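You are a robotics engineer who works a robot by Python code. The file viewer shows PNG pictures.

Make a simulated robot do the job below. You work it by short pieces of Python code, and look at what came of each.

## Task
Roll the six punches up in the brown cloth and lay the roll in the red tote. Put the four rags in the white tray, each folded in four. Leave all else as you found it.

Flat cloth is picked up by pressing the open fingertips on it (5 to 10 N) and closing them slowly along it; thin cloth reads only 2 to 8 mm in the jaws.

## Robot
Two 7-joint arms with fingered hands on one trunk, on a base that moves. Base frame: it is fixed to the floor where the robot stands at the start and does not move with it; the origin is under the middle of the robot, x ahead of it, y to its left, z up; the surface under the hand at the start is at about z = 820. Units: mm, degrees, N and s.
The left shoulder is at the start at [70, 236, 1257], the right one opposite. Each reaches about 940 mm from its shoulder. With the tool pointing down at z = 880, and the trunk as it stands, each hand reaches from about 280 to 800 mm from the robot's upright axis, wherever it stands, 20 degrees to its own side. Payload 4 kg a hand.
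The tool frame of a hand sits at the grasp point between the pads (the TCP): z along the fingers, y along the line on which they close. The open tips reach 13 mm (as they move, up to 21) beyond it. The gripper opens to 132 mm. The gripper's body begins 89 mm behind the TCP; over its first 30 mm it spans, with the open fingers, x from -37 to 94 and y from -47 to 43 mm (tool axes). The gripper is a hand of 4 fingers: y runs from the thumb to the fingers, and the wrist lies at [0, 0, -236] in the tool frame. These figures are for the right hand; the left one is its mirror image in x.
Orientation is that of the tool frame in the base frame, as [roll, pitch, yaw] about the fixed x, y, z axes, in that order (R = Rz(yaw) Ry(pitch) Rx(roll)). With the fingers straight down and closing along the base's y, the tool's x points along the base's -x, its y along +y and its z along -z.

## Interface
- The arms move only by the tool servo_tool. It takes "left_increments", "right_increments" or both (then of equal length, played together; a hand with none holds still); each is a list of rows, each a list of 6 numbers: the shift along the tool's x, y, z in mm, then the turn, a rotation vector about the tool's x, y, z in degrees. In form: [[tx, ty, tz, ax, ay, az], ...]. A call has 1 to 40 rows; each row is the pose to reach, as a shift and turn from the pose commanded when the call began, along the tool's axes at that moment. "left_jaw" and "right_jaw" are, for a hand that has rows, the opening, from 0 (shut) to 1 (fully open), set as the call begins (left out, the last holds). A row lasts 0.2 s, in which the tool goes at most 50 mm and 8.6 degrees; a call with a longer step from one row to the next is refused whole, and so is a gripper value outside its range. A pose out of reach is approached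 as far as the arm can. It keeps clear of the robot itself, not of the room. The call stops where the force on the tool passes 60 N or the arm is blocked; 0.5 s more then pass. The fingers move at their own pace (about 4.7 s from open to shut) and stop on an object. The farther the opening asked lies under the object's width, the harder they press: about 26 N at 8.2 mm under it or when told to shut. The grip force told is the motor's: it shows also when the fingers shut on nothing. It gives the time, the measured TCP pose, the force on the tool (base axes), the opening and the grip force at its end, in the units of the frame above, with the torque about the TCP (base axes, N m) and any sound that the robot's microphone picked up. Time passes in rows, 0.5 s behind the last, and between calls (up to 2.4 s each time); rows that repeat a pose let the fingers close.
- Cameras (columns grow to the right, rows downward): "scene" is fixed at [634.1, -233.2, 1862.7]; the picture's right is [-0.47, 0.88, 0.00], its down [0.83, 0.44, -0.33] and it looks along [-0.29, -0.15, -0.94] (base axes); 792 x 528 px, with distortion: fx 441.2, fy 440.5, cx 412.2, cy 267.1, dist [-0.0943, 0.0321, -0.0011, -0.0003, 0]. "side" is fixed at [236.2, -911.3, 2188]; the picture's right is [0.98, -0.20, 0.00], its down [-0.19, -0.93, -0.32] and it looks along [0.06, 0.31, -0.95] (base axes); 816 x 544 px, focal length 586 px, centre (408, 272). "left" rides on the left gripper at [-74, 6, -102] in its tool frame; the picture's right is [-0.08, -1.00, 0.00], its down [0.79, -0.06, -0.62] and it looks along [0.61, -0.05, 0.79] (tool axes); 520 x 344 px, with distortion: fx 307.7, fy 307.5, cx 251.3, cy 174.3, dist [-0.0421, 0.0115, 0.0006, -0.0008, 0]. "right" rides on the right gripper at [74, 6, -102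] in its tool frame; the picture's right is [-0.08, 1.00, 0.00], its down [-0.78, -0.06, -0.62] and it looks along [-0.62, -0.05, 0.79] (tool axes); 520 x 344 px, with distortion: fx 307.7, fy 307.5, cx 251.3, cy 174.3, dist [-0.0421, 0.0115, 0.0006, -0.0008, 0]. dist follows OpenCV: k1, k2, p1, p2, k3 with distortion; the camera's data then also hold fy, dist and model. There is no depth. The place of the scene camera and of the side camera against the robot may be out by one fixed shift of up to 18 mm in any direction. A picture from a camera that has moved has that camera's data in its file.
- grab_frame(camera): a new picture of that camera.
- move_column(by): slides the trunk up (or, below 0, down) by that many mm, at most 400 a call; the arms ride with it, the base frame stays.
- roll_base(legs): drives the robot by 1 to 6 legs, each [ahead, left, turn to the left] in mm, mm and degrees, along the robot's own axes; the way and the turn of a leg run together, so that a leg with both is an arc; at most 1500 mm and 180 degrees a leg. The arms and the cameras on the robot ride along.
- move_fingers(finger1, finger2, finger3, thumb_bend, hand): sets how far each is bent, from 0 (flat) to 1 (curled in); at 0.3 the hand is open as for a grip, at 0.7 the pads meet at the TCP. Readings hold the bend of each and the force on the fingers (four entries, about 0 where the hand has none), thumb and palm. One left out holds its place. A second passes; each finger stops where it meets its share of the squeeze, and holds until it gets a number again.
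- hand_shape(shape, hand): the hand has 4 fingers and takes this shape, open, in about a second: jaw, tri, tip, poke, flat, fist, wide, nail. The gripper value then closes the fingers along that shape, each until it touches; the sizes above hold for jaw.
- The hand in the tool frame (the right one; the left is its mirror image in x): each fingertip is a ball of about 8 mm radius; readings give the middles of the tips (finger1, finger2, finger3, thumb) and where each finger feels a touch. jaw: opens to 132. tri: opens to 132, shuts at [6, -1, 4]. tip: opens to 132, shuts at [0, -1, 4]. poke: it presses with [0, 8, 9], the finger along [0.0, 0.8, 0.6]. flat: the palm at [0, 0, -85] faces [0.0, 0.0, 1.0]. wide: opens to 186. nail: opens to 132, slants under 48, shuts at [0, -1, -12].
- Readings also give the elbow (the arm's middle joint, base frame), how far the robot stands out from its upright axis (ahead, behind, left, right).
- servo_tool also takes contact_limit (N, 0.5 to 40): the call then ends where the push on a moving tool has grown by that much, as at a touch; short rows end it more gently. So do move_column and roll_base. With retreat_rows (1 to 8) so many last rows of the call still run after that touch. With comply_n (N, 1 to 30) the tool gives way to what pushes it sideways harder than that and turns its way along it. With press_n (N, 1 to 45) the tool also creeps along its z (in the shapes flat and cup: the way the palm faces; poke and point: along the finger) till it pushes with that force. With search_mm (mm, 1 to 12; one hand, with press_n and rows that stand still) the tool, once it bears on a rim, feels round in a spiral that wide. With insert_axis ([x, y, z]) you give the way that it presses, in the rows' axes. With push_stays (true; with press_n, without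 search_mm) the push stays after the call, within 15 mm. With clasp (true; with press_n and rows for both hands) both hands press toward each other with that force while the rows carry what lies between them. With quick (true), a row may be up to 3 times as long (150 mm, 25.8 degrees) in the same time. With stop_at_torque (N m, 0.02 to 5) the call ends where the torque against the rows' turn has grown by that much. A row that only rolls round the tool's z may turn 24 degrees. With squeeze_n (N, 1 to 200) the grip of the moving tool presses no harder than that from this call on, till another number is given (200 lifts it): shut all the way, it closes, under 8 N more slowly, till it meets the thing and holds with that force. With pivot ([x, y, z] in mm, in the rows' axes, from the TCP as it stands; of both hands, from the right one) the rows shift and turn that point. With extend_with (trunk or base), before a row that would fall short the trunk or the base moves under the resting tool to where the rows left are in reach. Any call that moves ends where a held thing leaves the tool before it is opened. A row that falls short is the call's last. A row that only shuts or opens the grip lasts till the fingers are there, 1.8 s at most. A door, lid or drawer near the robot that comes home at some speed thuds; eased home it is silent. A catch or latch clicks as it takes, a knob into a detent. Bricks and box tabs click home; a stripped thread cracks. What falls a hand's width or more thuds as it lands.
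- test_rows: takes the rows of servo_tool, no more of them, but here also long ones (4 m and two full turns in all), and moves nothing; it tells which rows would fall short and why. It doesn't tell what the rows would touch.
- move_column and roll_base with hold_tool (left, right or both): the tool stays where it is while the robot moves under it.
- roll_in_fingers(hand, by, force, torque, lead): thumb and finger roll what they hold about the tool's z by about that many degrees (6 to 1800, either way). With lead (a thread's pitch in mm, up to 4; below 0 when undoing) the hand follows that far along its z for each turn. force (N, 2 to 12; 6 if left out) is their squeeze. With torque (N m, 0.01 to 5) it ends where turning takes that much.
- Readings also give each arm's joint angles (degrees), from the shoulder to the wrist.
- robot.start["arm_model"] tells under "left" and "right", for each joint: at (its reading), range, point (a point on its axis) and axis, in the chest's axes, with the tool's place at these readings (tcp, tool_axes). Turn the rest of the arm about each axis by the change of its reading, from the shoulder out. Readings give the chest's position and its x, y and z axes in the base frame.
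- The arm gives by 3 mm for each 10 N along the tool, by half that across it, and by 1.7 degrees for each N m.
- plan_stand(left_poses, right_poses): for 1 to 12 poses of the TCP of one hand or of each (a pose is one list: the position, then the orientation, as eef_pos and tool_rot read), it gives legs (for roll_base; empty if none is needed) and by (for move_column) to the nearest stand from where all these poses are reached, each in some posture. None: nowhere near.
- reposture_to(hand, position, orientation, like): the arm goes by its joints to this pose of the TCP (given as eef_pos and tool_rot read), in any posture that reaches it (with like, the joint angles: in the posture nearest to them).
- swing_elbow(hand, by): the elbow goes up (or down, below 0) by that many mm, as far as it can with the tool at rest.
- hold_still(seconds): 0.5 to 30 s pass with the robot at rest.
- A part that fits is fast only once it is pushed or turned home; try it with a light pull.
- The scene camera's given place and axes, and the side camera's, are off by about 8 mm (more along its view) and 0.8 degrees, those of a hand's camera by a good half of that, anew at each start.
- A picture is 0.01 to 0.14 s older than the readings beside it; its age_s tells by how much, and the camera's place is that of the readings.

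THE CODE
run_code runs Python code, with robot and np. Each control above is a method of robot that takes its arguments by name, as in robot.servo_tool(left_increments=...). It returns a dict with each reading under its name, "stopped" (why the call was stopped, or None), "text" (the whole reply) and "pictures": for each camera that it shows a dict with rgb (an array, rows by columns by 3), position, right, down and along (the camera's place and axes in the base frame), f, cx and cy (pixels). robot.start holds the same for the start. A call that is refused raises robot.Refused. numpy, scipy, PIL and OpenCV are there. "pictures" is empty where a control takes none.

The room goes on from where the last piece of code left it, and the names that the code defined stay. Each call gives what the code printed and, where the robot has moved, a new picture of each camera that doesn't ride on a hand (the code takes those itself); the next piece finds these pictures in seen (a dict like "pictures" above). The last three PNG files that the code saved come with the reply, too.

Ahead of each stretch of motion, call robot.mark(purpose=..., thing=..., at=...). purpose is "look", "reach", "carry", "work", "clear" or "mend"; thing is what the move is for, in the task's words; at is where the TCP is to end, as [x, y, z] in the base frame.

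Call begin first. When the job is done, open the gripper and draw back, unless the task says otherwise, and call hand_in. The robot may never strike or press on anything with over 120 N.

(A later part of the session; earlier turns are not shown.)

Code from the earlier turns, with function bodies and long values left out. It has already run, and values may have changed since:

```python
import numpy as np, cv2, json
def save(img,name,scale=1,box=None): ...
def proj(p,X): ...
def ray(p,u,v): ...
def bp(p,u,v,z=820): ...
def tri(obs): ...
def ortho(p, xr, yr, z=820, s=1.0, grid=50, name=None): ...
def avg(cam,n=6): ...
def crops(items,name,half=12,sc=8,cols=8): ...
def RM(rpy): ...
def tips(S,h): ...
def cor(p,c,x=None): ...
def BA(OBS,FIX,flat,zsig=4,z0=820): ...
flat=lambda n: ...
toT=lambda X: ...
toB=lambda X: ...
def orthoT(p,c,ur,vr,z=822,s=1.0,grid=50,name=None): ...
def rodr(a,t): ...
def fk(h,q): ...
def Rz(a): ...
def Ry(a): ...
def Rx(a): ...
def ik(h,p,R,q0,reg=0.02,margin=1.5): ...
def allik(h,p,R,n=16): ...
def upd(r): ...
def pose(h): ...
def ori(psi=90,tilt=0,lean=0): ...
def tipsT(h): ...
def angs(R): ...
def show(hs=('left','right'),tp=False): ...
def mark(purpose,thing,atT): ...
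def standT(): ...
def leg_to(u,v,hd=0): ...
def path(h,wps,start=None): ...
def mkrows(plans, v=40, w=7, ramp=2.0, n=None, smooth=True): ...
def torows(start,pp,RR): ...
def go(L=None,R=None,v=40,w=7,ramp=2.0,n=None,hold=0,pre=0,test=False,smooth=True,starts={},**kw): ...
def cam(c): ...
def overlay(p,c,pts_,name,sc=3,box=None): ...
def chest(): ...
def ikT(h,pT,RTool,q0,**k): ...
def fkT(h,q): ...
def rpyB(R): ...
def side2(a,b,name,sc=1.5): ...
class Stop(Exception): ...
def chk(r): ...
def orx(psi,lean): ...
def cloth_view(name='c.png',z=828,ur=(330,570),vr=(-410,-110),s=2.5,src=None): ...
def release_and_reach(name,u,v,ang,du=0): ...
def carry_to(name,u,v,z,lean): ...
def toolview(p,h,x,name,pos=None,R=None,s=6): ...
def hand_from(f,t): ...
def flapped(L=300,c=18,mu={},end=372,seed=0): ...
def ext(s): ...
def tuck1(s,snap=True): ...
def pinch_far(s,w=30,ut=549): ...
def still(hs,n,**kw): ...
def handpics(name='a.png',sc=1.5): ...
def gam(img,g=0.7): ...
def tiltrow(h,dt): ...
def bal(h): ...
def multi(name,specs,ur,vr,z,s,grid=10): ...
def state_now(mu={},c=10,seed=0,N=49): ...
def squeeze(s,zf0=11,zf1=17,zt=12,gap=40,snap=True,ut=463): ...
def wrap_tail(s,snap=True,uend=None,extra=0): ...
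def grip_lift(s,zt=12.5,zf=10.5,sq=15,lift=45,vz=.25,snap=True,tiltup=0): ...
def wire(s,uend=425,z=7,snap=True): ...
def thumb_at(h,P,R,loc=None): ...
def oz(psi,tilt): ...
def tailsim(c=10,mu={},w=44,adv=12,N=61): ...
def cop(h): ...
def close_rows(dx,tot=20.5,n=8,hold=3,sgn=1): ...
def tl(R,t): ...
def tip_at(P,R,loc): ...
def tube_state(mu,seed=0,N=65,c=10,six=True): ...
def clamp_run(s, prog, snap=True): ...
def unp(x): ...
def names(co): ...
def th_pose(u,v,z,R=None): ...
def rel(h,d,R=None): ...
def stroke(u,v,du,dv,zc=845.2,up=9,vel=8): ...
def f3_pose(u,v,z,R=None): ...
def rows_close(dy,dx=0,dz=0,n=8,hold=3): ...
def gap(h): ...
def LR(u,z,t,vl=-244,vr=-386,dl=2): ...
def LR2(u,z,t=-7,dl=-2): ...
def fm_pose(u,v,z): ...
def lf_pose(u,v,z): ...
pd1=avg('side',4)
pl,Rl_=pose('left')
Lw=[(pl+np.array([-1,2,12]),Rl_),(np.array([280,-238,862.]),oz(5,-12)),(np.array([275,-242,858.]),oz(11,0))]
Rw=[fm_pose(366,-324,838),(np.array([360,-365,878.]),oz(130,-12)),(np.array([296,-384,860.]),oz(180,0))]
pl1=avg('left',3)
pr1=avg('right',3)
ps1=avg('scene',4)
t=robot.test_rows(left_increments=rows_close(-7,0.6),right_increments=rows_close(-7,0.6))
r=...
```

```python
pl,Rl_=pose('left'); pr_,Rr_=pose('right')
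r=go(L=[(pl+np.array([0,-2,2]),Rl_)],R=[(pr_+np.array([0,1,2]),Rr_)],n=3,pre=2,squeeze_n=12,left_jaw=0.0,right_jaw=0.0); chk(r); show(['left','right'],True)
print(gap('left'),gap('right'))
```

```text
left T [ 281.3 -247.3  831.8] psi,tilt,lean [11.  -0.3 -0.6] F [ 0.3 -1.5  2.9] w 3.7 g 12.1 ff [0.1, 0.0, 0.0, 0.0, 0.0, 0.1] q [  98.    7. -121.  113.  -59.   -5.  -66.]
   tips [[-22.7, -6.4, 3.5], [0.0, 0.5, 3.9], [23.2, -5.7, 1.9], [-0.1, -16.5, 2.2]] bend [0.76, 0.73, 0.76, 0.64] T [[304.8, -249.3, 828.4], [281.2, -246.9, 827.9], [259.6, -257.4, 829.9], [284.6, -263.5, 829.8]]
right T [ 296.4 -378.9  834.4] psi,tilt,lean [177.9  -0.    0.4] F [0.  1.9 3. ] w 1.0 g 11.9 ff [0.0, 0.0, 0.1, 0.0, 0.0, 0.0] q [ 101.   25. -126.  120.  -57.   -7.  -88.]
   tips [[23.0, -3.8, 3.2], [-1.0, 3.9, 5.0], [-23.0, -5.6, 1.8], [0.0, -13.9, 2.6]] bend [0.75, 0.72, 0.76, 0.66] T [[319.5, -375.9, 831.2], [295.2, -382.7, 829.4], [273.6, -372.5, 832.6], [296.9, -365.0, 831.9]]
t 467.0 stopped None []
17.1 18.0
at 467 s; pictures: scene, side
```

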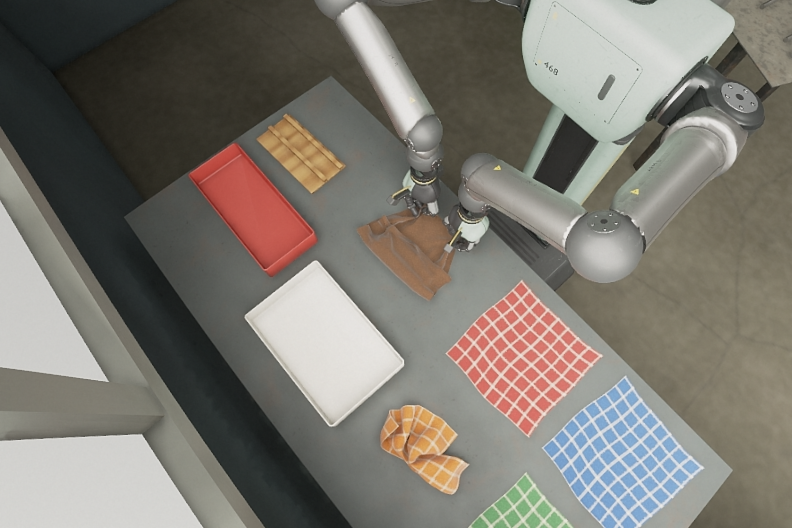

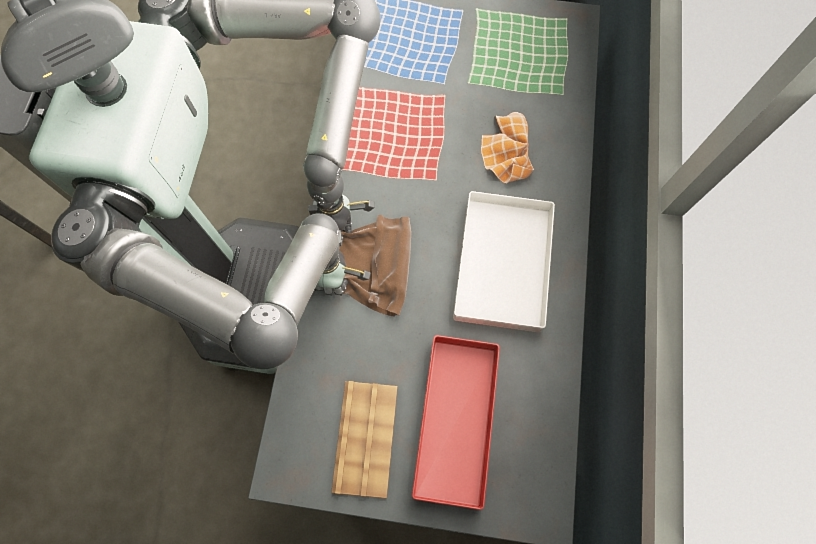

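```python
def LR3(u,z,t,dul=0,dzl=0,vl=-247,vr=-381): return (np.array([u+dul,vl,z+dzl],float),tl(oz(6,0),t)),(np.array([u,vr,z],float),tl(oz(179,0),t))
pts=[LR3(302,852,1,-12,0),LR3(328,885,4,-8,4),LR3(372,908,8,-3,7),LR3(418,908,11,2,6),LR3(452,890,14,5,3)]
r=go(L=[a for a,b in pts],R=[b for a,b in pts],v=16); chk(r); show(['left','right'],False); print(gap('left'),gap('right'))
handpics('a.png',1.5)
cloth_view('c.png',835,(340,520),(-460,-160),2.2)
```

```text
left T [ 457.  -247.9  892.7] psi,tilt,lean [ 5.7 13.9  0.3] F [-0.6 -0.3  0.3] w 2.0 g 12.2 ff [0.0, 0.0, 0.0, 0.0, 0.0, 0.0] q [ 103.   -5. -132.   65.  -60.   43. -103.]
right T [ 452.2 -382.1  888.5] psi,tilt,lean [179.1  13.9  -0.1] F [-0.5  0.7  0.1] w 0.0 g 12.0 ff [0.0, 0.1, 0.0, 0.0, 0.0, 0.0] q [ 103.   12. -128.   75.  -66.   33. -118.]
t 471.0 stopped None []
17.5 17.7
at 471 s; pictures: scene, side, a.png, c.png
```

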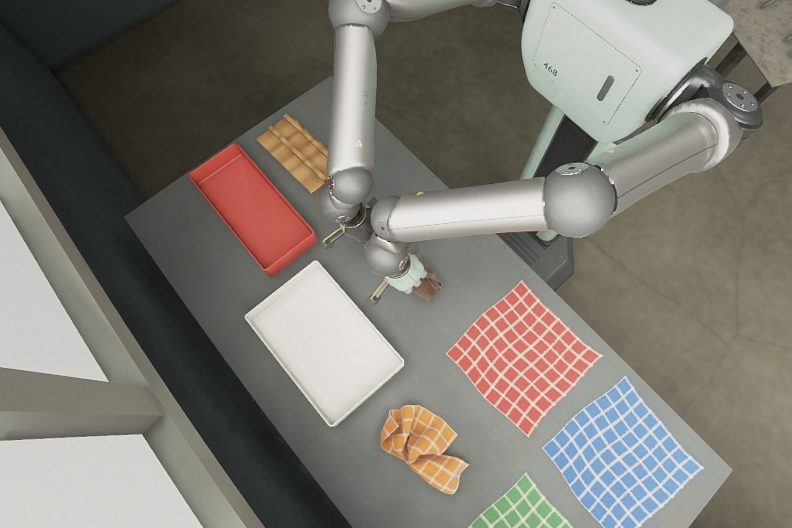

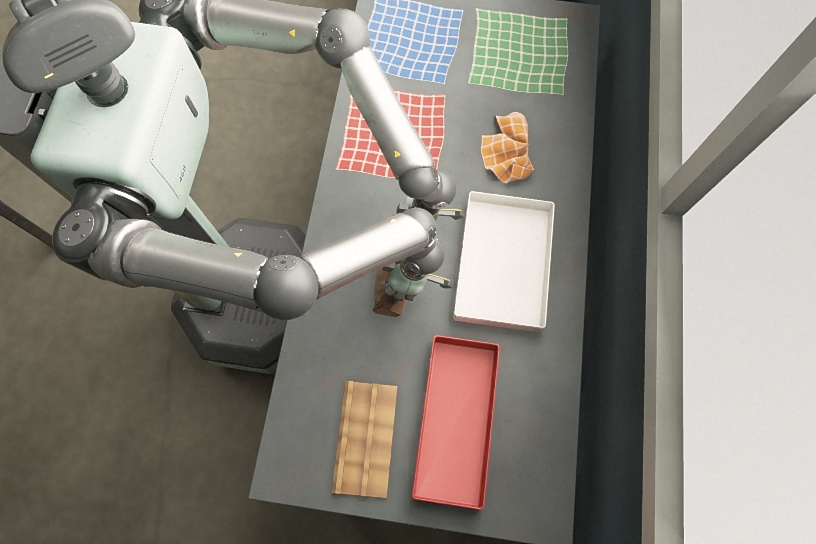

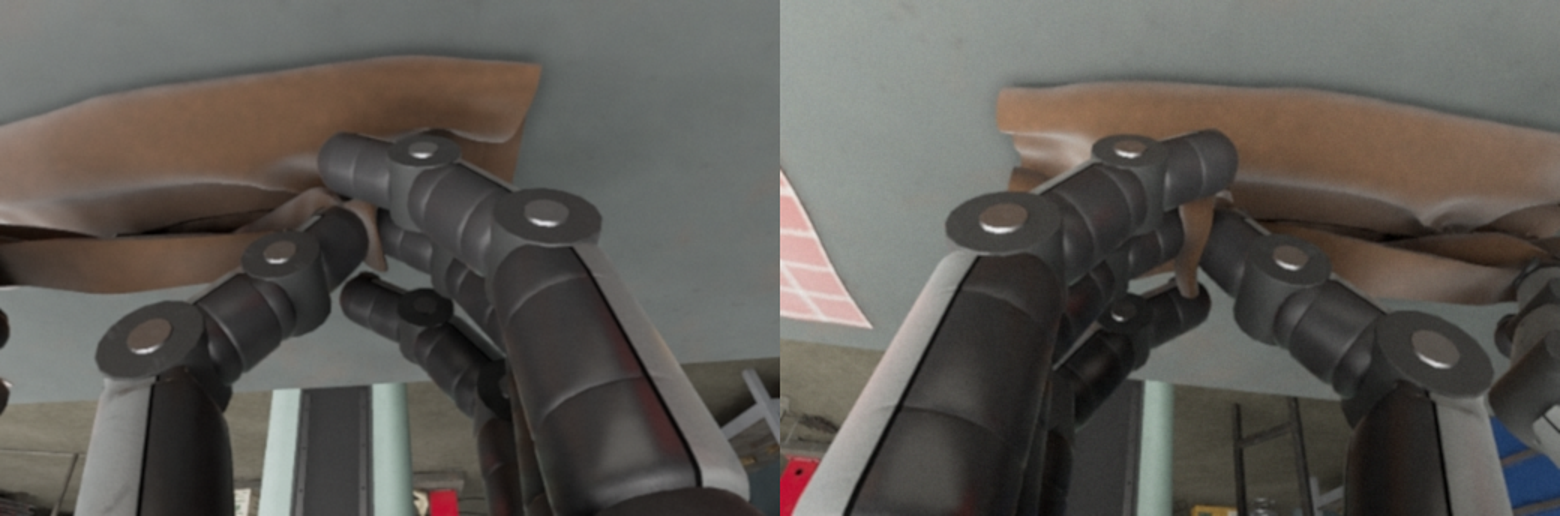

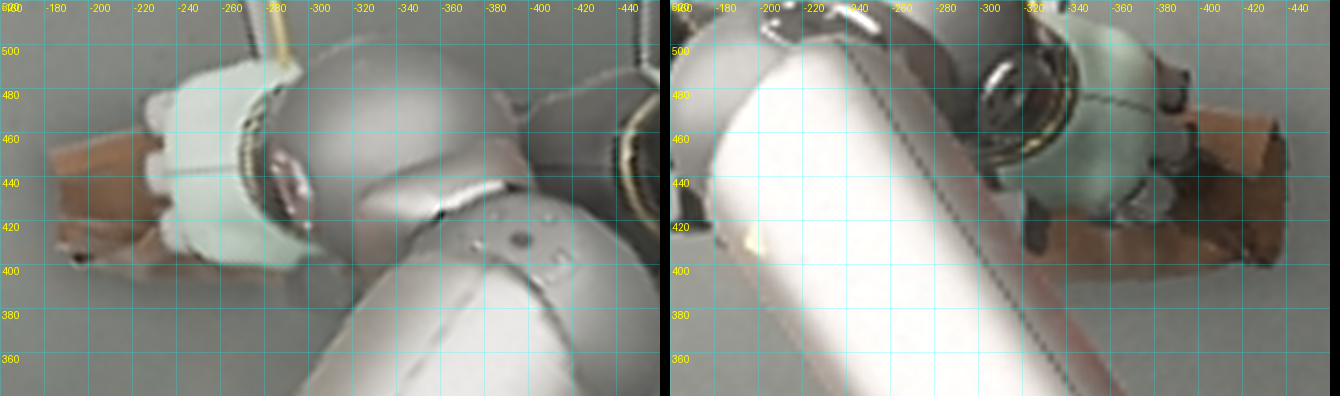

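```python
pl1=avg('left',8); pr1=avg('right',8)
save(gam(pr1['rgb'],0.5),'a.png',4.2,(0,60,370,210))
save(gam(pl1['rgb'],0.5),'b.png',4.0,(130,60,520,210))
multi('m.png',[(pl1,'left'),(pr1,'right')],(370,480),(-450,-170),840,4.2,10)
```

```text
at 471 s; pictures: a.png, b.png, m.png
```

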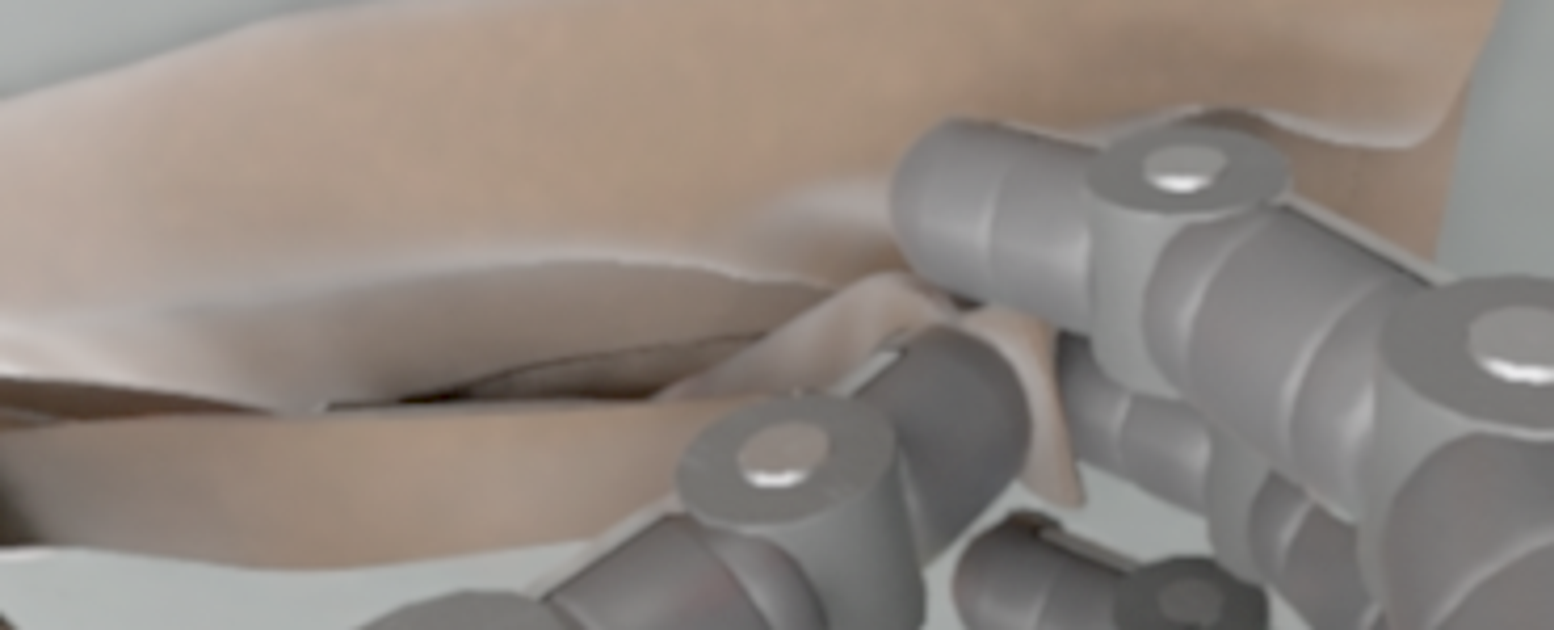

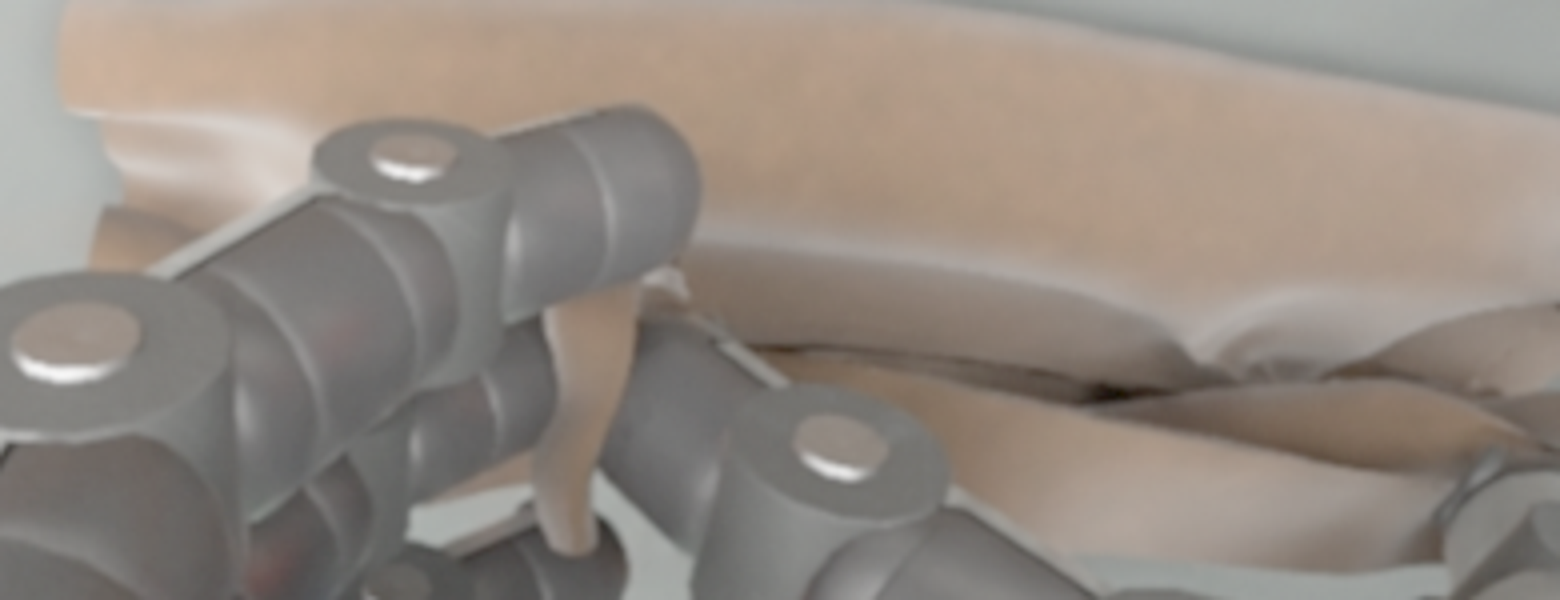

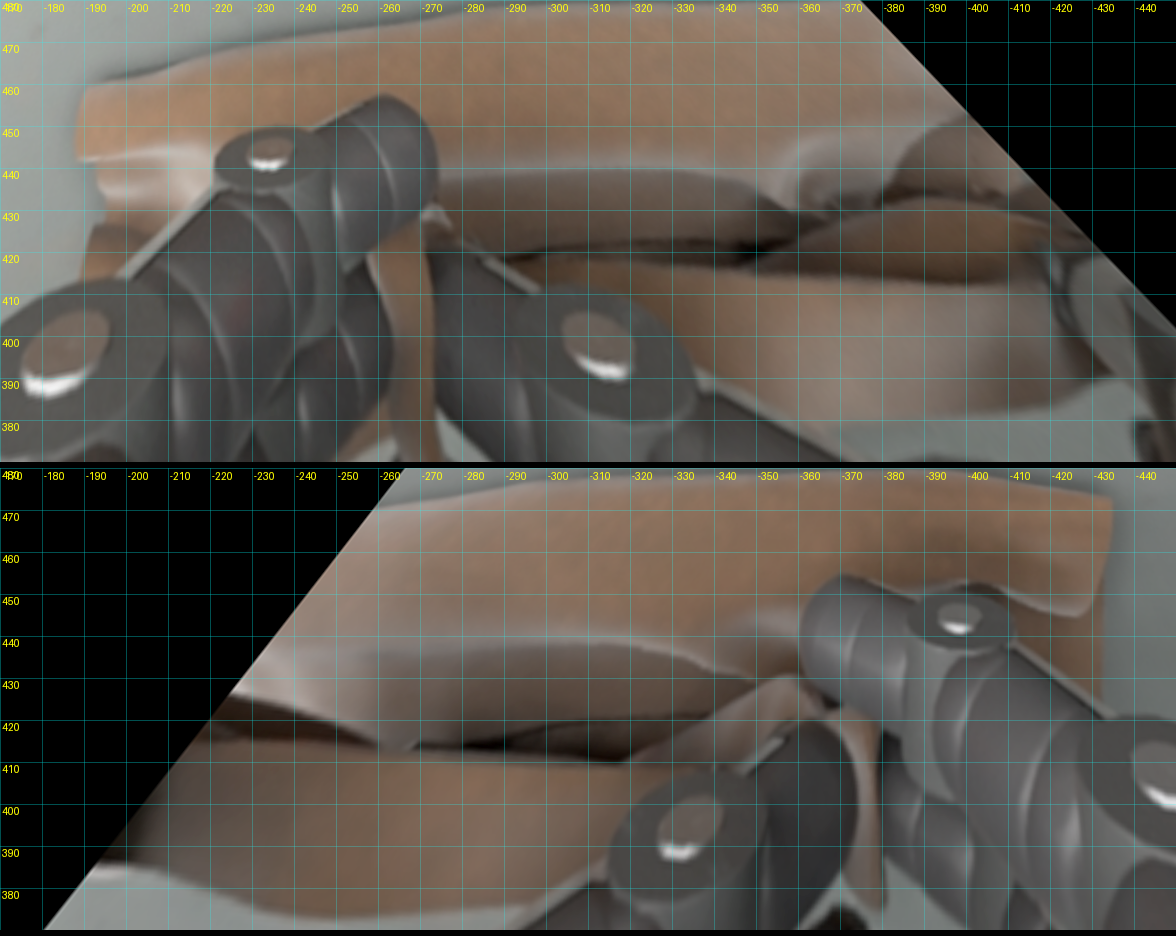

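```python
pts=[LR3(474,873,19,5,1),LR3(490,851,24,6,-3)]
r=go(L=[a for a,b in pts],R=[b for a,b in pts],v=9); chk(r); show(['left','right'],True); print(gap('left'),gap('right'))
handpics('a.png',1.5)
cloth_view('c.png',835,(340,520),(-460,-160),2.2)
```

```text
left T [ 468.  -247.8  884.9] psi,tilt,lean [ 6.1 16.7 -0.1] F [-0.3 -0.6  0.5] w 2.0 g 12.0 ff [0.0, 0.0, 0.0, 0.0, 0.0, 0.0] q [ 104.  -10. -144.   60.  -48.   54.  -98.]
right T [ 462.6 -382.2  882.5] psi,tilt,lean [179.   16.9  -0.1] F [-0.5  0.9  0.3] w 0.0 g 12.3 ff [0.0, 0.0, 0.0, 0.0, 0.0, 0.0] q [ 101.    7. -131.   66.  -67.   40. -122.]
t 472.7 stopped stopped in row 4 (left hand): the arm was blocked (arm near the other arm); the commanded pose is now the measured one []
Traceback (most recent call last):
  File "code164", line 2, in <module>
    r=go(L=[a for a,b in pts],R=[b for a,b in pts],v=9); chk(r); show(['left','right'],True); print(gap('left'),gap('right'))
                                                         ~~~^^^
  File "code17", line 5, in chk
    show(); raise Stop(r['stopped'])
            ^^^^^^^^^^^^^^^^^^^^^^^^
Stop: stopped in row 4 (left hand): the arm was blocked (arm near the other arm); the commanded pose is now the measured one
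at 473 s; pictures: scene, side
```

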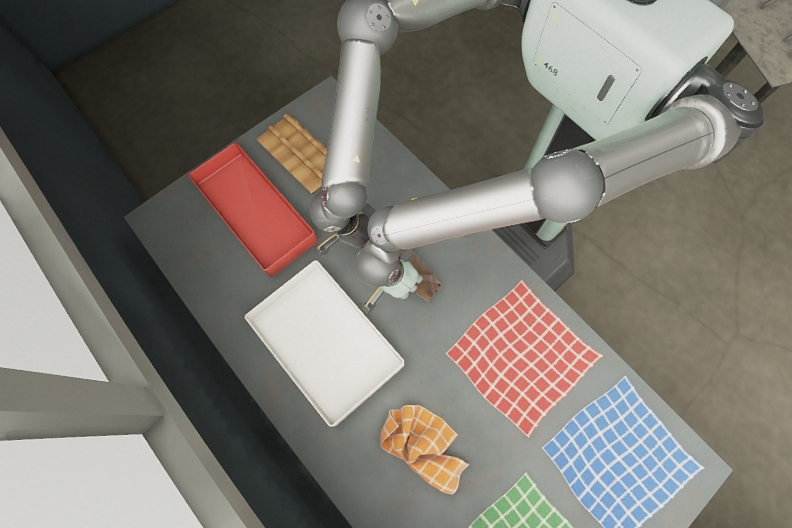

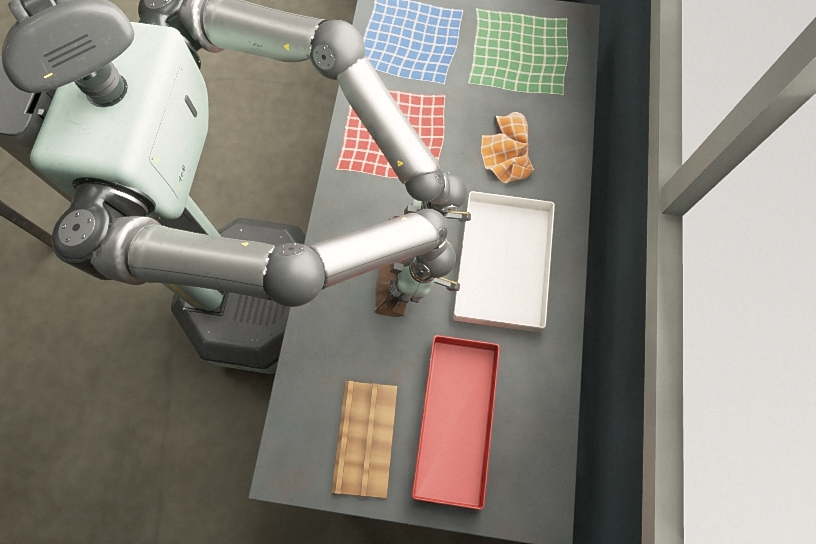

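```python
def LR4(u,z,t,ln,dul=0,dzl=0,vl=-247,vr=-381): return (np.array([u+dul,vl,z+dzl],float),tl(oz(6,-ln),t)),(np.array([u,vr,z],float),tl(oz(179,-ln),t))
pts=[LR4(470,877,14,7,5,1),LR4(482,865,12,12,6,-1),LR4(491,851,11,14,7,-4)]
t=go(L=[a for a,b in pts],R=[b for a,b in pts],v=8,test=True)
if t['text'].startswith('every'):
    r=go(L=[a for a,b in pts],R=[b for a,b in pts],v=8); chk(r); show(['left','right'],True); print(gap('left'),gap('right'))
    handpics('a.png',1.5)
    cloth_view('c.png',835,(340,520),(-460,-160),2.2)
```

```text
9 rows: every row is in reach
left fingertips at the last pose, as now bent (base frame): [[406.0, -412.0, 840.0], [385.0, -400.0, 840.0], [362.0, -401.0, 850.0], [383.0, -415.0, 847.0]]
right fingertips at the last pose, as now bent (base frame): [[357.0, -526.0, 845.0], [331.0, -527.0, 843.0], [315.0, -510.0, 854.0], [338.0, -513.0, 851.0]]
left T [ 498.6 -246.6  846.1] psi,tilt,lean [  8.2   9.2 -13.8] F [-0.9 -0.   1.5] w 2.0 g 12.3 ff [0.0, 0.0, 0.0, 0.0, 0.0, 0.0] q [  96.    5. -128.   63.  -48.   36. -106.]
   tips [[-22.7, -6.4, 3.5], [0.6, 2.5, 5.5], [23.5, -6.8, 1.6], [-0.5, -14.6, 2.1]] bend [0.76, 0.72, 0.76, 0.65] T [[521.1, -251.3, 839.9], [496.8, -245.5, 840.4], [476.3, -255.9, 850.4], [500.8, -261.1, 847.1]]
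right T [ 491.7 -381.1  850.9] psi,tilt,lean [176.6  10.4  14.1] F [-0.9 -0.2  3. ] w 0.0 g 12.4 ff [0.0, 0.0, 0.0, 0.0, 0.0, 0.1] q [  96.   18. -125.   69.  -55.   34. -123.]
   tips [[23.1, -6.3, 2.5], [-0.1, 5.0, 6.0], [-23.2, -7.5, 1.8], [-0.3, -12.1, 1.6]] bend [0.75, 0.71, 0.76, 0.67] T [[514.3, -374.7, 845.6], [490.3, -384.5, 844.0], [469.1, -373.0, 855.3], [491.9, -368.9, 852.2]]
t 475.1 stopped None []
17.5 17.7
at 476 s; pictures: scene, side, a.png, c.png
```

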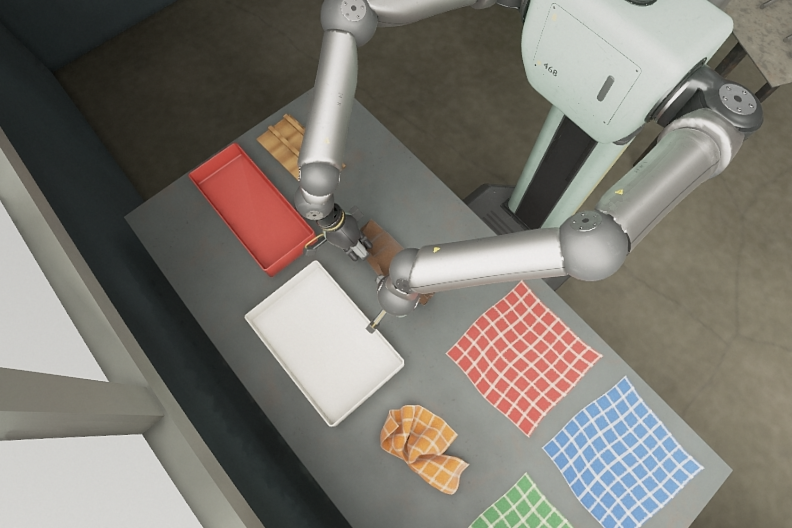

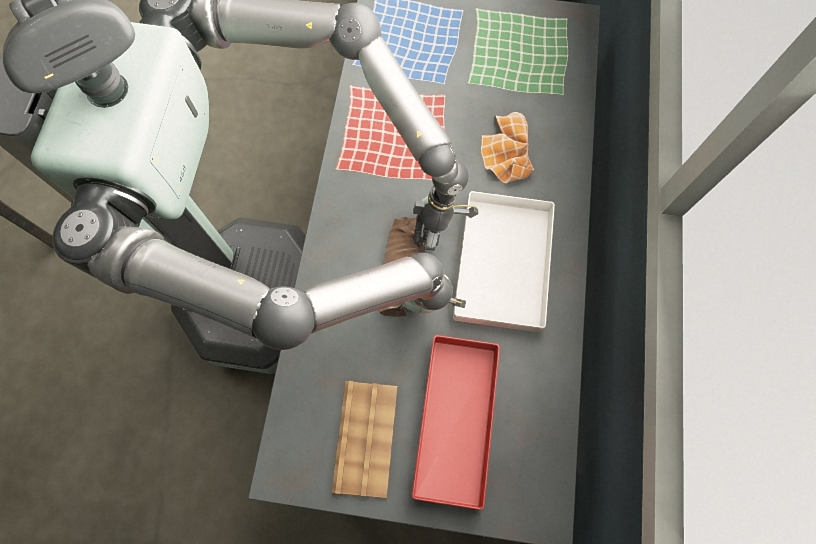

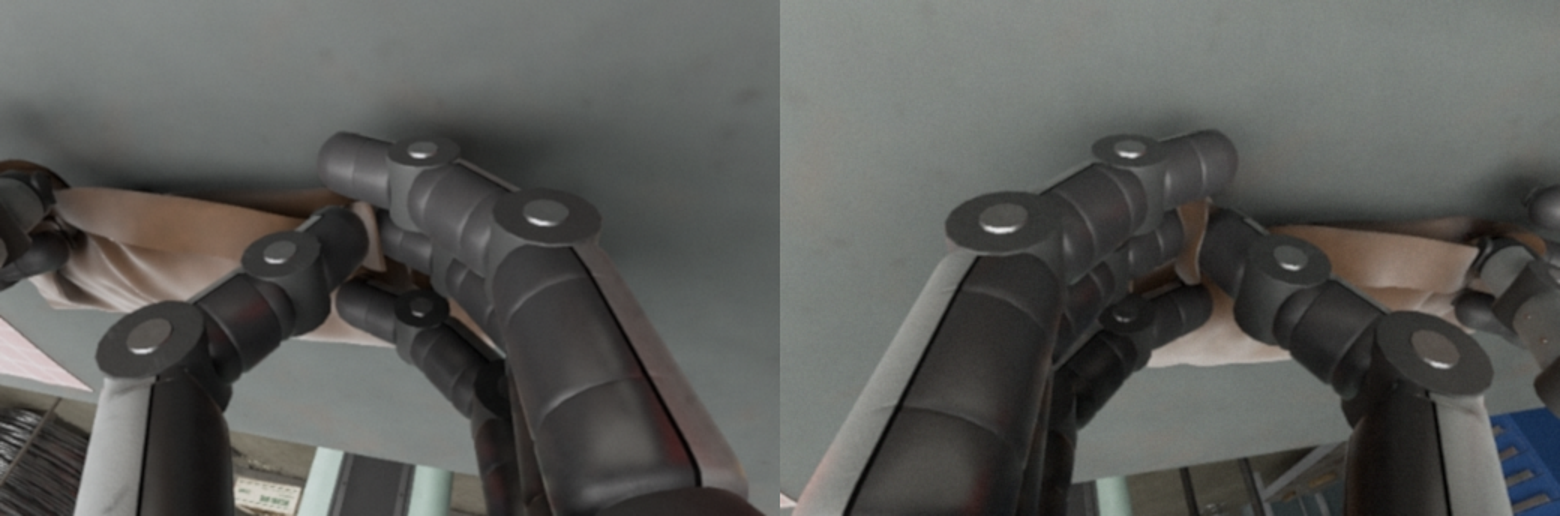

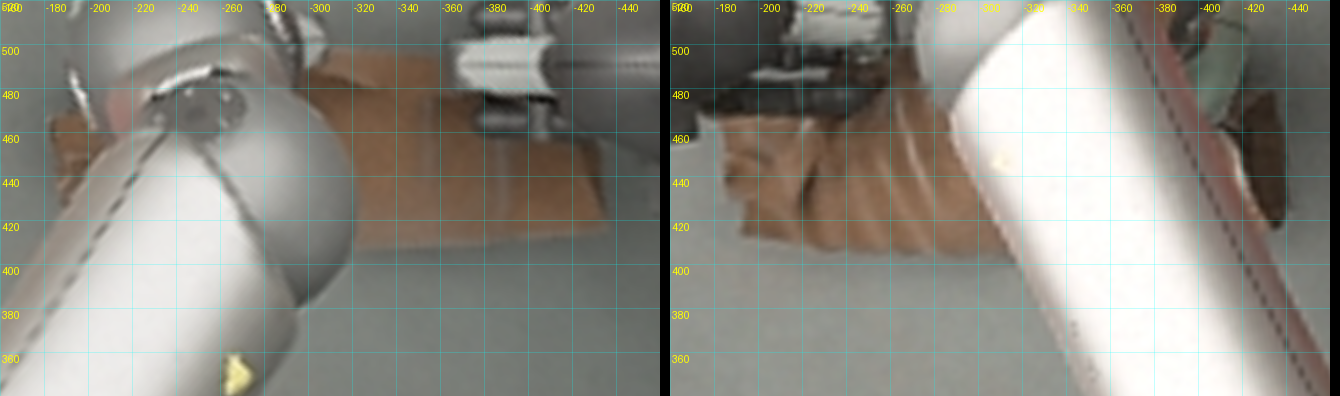

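```python
pts=[LR4(501,850,11,14,6,-4),LR4(509,842,10,12,5,-3)]
r=go(L=[a for a,b in pts],R=[b for a,b in pts],v=7); chk(r); show(['left','right'],False)
handpics('b.png',1.5)
mark('clear','brown cloth',np.array([515,-420,880.]))
pts=[LR4(510,839,7,7,4,-2,-238,-390),LR4(511,838,5,3,3,-2,-226,-402)]
r=go(L=[a for a,b in pts],R=[b for a,b in pts],n=8,left_jaw=0.34,right_jaw=0.34); print(r['stopped']); show(['left','right'],False)
handpics('a.png',1.5)
cloth_view('c.png',835,(360,560),(-460,-160),2.2)
```

```text
left T [ 513.8 -246.9  838.7] psi,tilt,lean [  8.3   8.6 -12.5] F [-1.2 -0.5  1.5] w 2.0 g 11.7 ff [0.0, 0.0, 0.0, 0.0, 0.1, 0.0] q [  94.    1. -130.   56.  -48.   38. -107.]
right T [ 508.9 -381.1  843.4] psi,tilt,lean [176.6   9.6  12.4] F [-0.6 -1.1  6.2] w 0.0 g 12.3 ff [0.1, 0.0, 0.1, 0.0, 0.0, 0.0] q [  95.   15. -127.   63.  -55.   35. -124.]
t 477.5 stopped None []
None
left T [ 514.5 -225.9  836.1] psi,tilt,lean [ 6.1  4.7 -3.1] F [ 0.  -0.6  0.4] w 44.9 g 0.0 ff [0.0, 0.1, 0.0, 0.0, 0.0, 0.0] q [  95.   -0. -128.   58.  -58.   29. -110.]
right T [ 511.1 -401.3  837. ] psi,tilt,lean [178.9   4.7   2.5] F [-0.4  1.5  3.3] w 45.2 g 0.1 ff [3.0, 0.0, 0.0, 0.1, 0.0, 0.0] q [  96.   14. -126.   67.  -60.   23. -123.]
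t 480.9 stopped None []
at 481 s; pictures: scene, side, b.png, a.png, c.png
```

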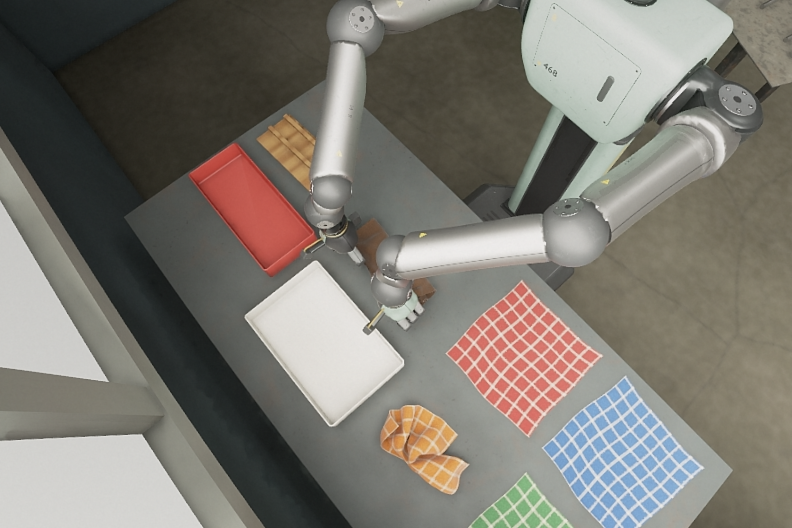

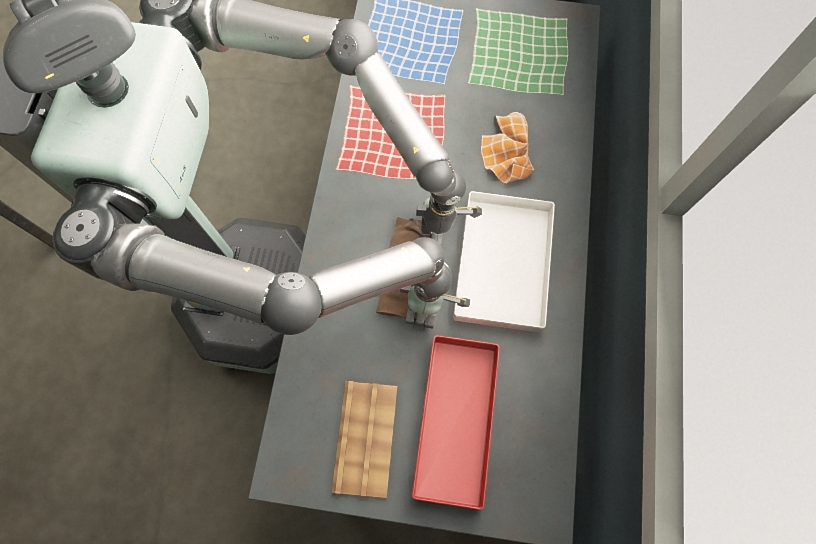

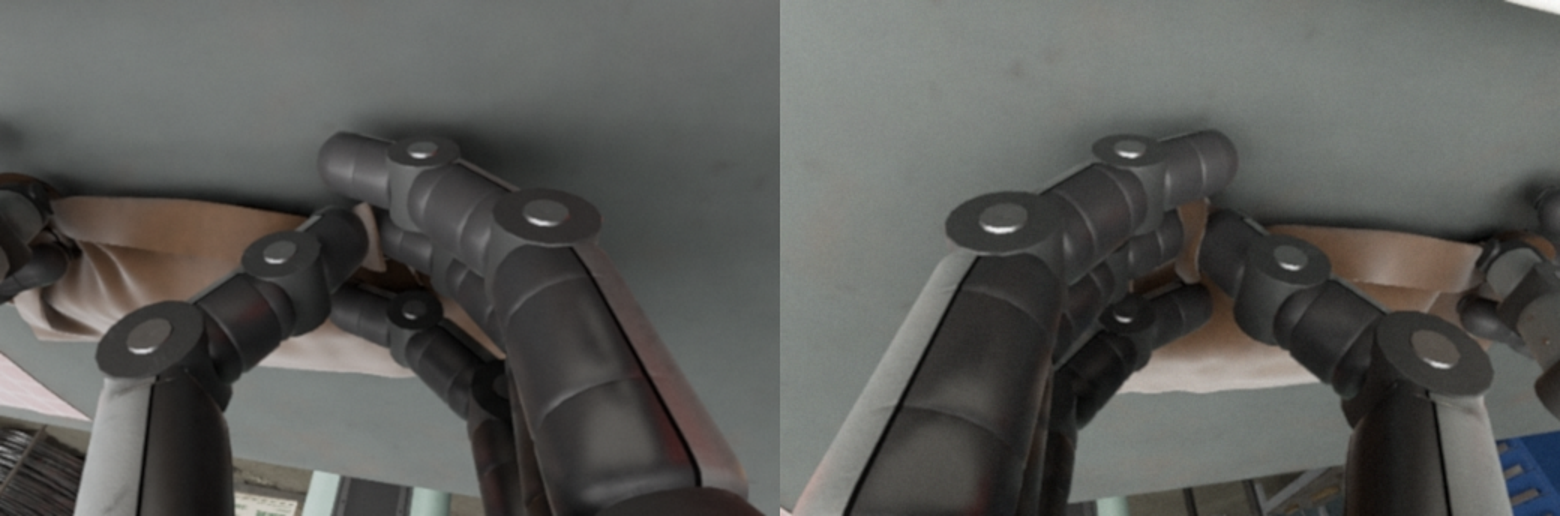

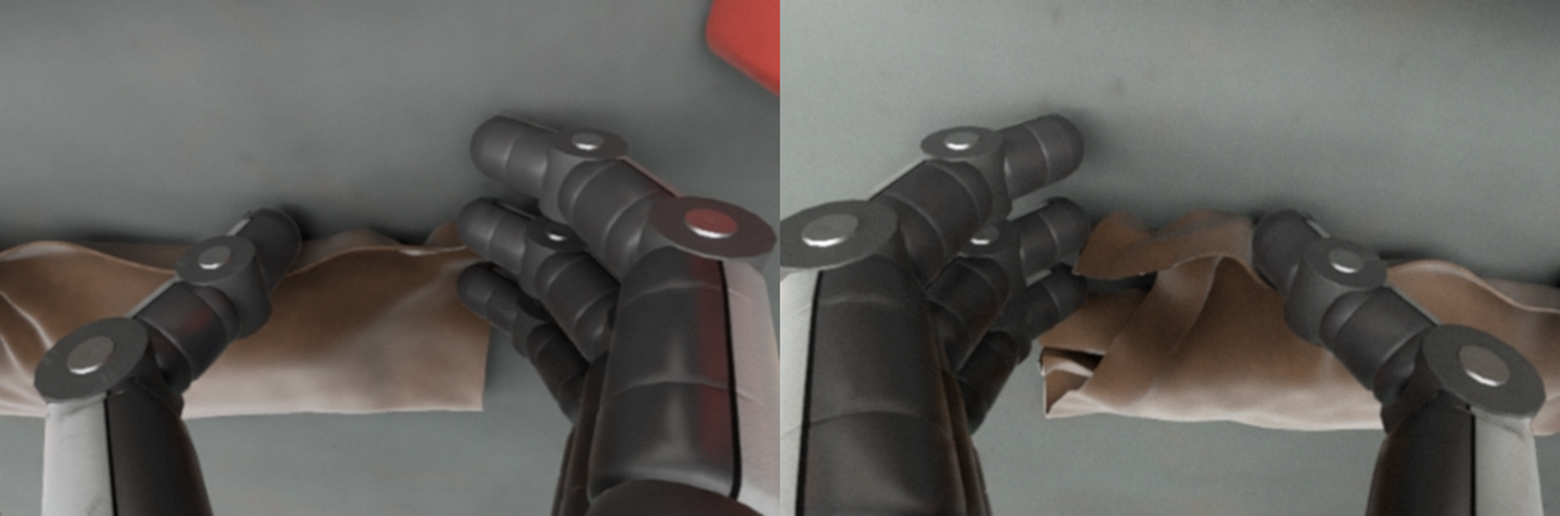

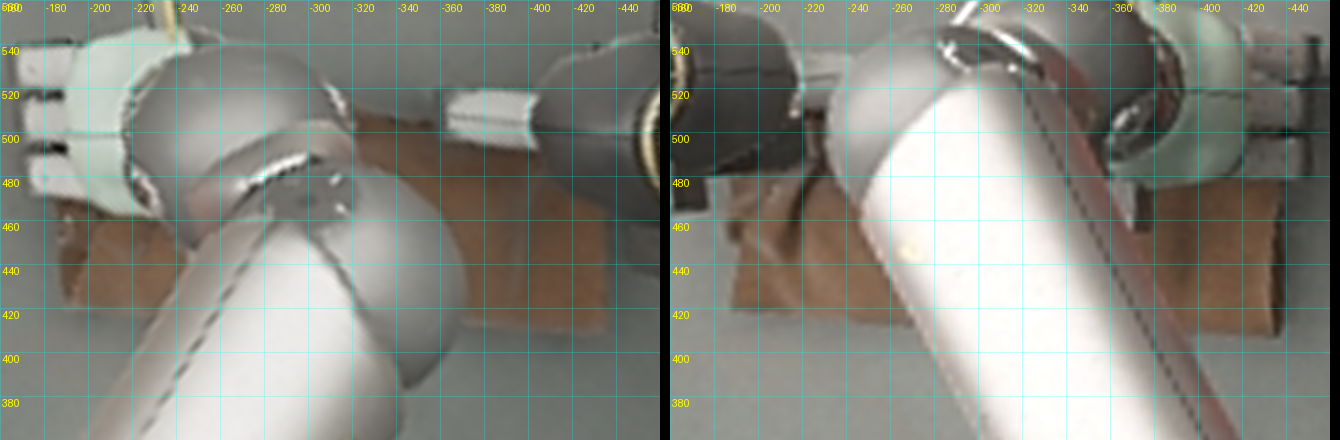

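```python
mark('reach','roll',np.array([460,-470,905.]))
Lw=[(np.array([516,-222,868.]),oz(8,0)),(np.array([500,-190,900.]),oz(45,0)),(np.array([462,-150,905.]),ori(90,0,-10))]
Rw=[(np.array([513,-405,869.]),oz(177,0)),(np.array([498,-435,902.]),oz(135,0)),(np.array([460,-470,905.]),ori(90,0,10))]
r=go(L=Lw,R=Rw,v=22,w=8); chk(r); show(['left','right'],False)
ps1=avg('scene',6); pd1=avg('side',6)
multi('m.png',[(ps1,'scene'),(pd1,'side')],(390,540),(-460,-160),835,3.4,10)
handpics('a.png',1.5);
```

```text
left T [ 461.6 -150.5  905.2] psi,tilt,lean [90.  -0.1 -9.8] F [-0.1 -0.4  0.2] w 44.9 g 0.2 ff [0.0, 0.0, 0.0, 0.1, 0.1, 0.0] q [  94.   30. -104.   91.  -69.    8.  -28.]
right T [ 460.5 -470.   904. ] psi,tilt,lean [89.9  0.1 10.4] F [0.1 0.3 0.3] w 44.5 g 0.1 ff [0.0, 0.1, 0.1, 0.0, 0.0, 0.0] q [  94.   42. -105.   92.  -70.    9.  -39.]
t 484.4 stopped None []
at 484 s; pictures: scene, side, m.png, a.png
```

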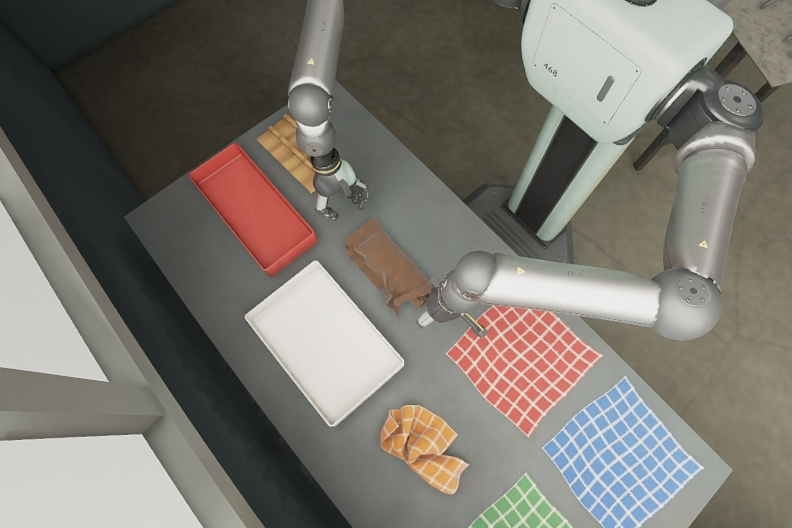

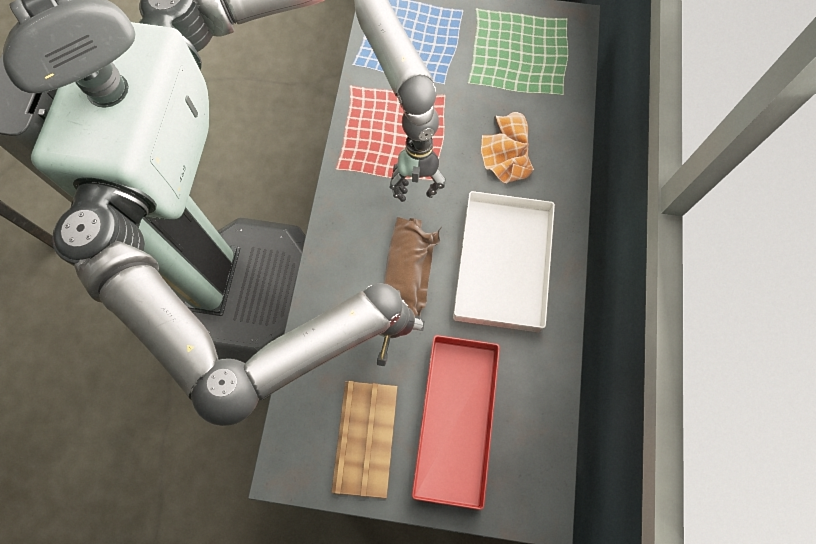

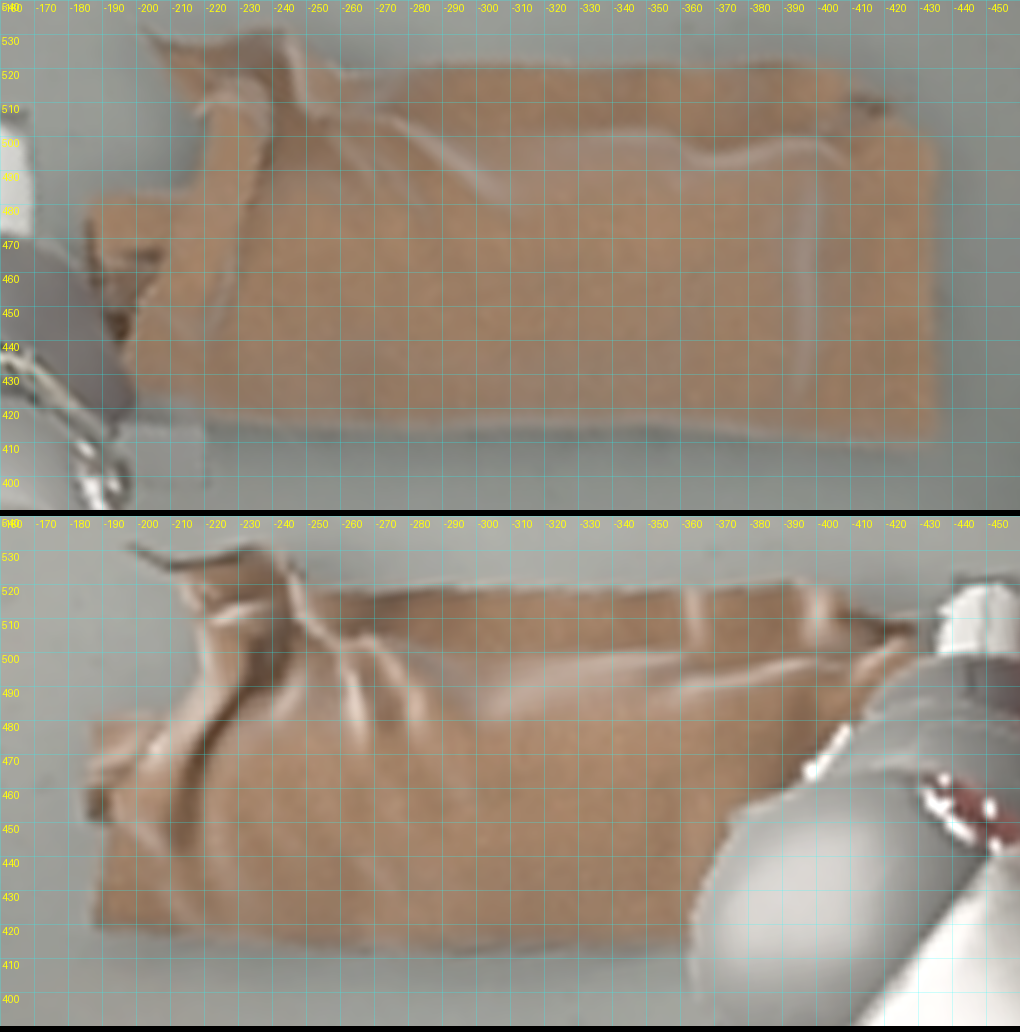

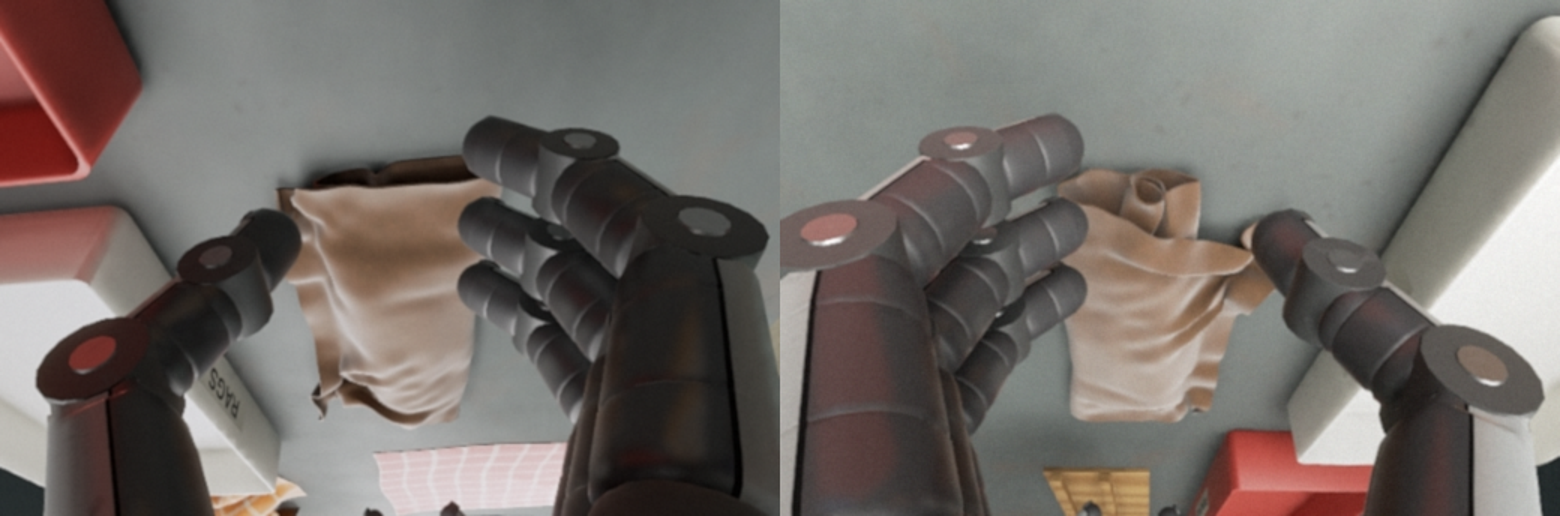

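```python
Rv=oz(90,0.8)
mark('reach','roll',np.array([462,-317,850.]))
r=go(R=[(np.array([461,-370,895.]),ori(90,0,4)),(np.array([461.5,-317,872.]),Rv),(np.array([461.5,-317,853.]),Rv)],v=20); chk(r); show(['right'],True)
r=still(['right'],5,press_n=8); chk(r); show(['right'],True); print(cop('right'))
handpics('a.png',1.5);
```

```text
right T [ 460.5 -316.6  852.8] psi,tilt,lean [89.9  0.8 -0.2] F [-0.3  0.8  0.6] w 44.5 g 0.0 ff [0.1, 0.1, 0.0, 0.0, 0.0, 0.1] q [  92.   12. -112.   79.  -70.    7.  -23.]
   tips [[23.2, 31.5, 5.5], [-0.4, 29.8, 4.9], [-22.4, 29.7, 4.7], [0.4, -32.3, 4.4]] bend [0.56, 0.57, 0.57, 0.57] T [[428.9, -339.8, 847.8], [430.6, -316.2, 848.3], [430.8, -294.2, 848.4], [492.7, -317.1, 848.0]]
t 486.9 stopped None []
right T [ 460.3 -316.2  847.6] psi,tilt,lean [89.9  1.   0. ] F [-0.3  0.2  9.1] w 44.2 g 0.2 ff [0.1, 0.1, 0.0, 0.0, 0.0, 0.0] q [  92.   12. -112.   78.  -70.    7.  -23.]
   tips [[23.1, 29.6, 5.1], [-0.4, 29.8, 4.9], [-22.4, 29.7, 4.7], [0.4, -32.3, 4.4]] bend [0.57, 0.57, 0.57, 0.57] T [[430.6, -339.2, 843.0], [430.4, -315.7, 843.2], [430.6, -293.7, 843.4], [492.5, -316.6, 842.6]]
t 488.2 stopped None []
[ 0.5 19.2]
at 488 s; pictures: scene, side, a.png
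```

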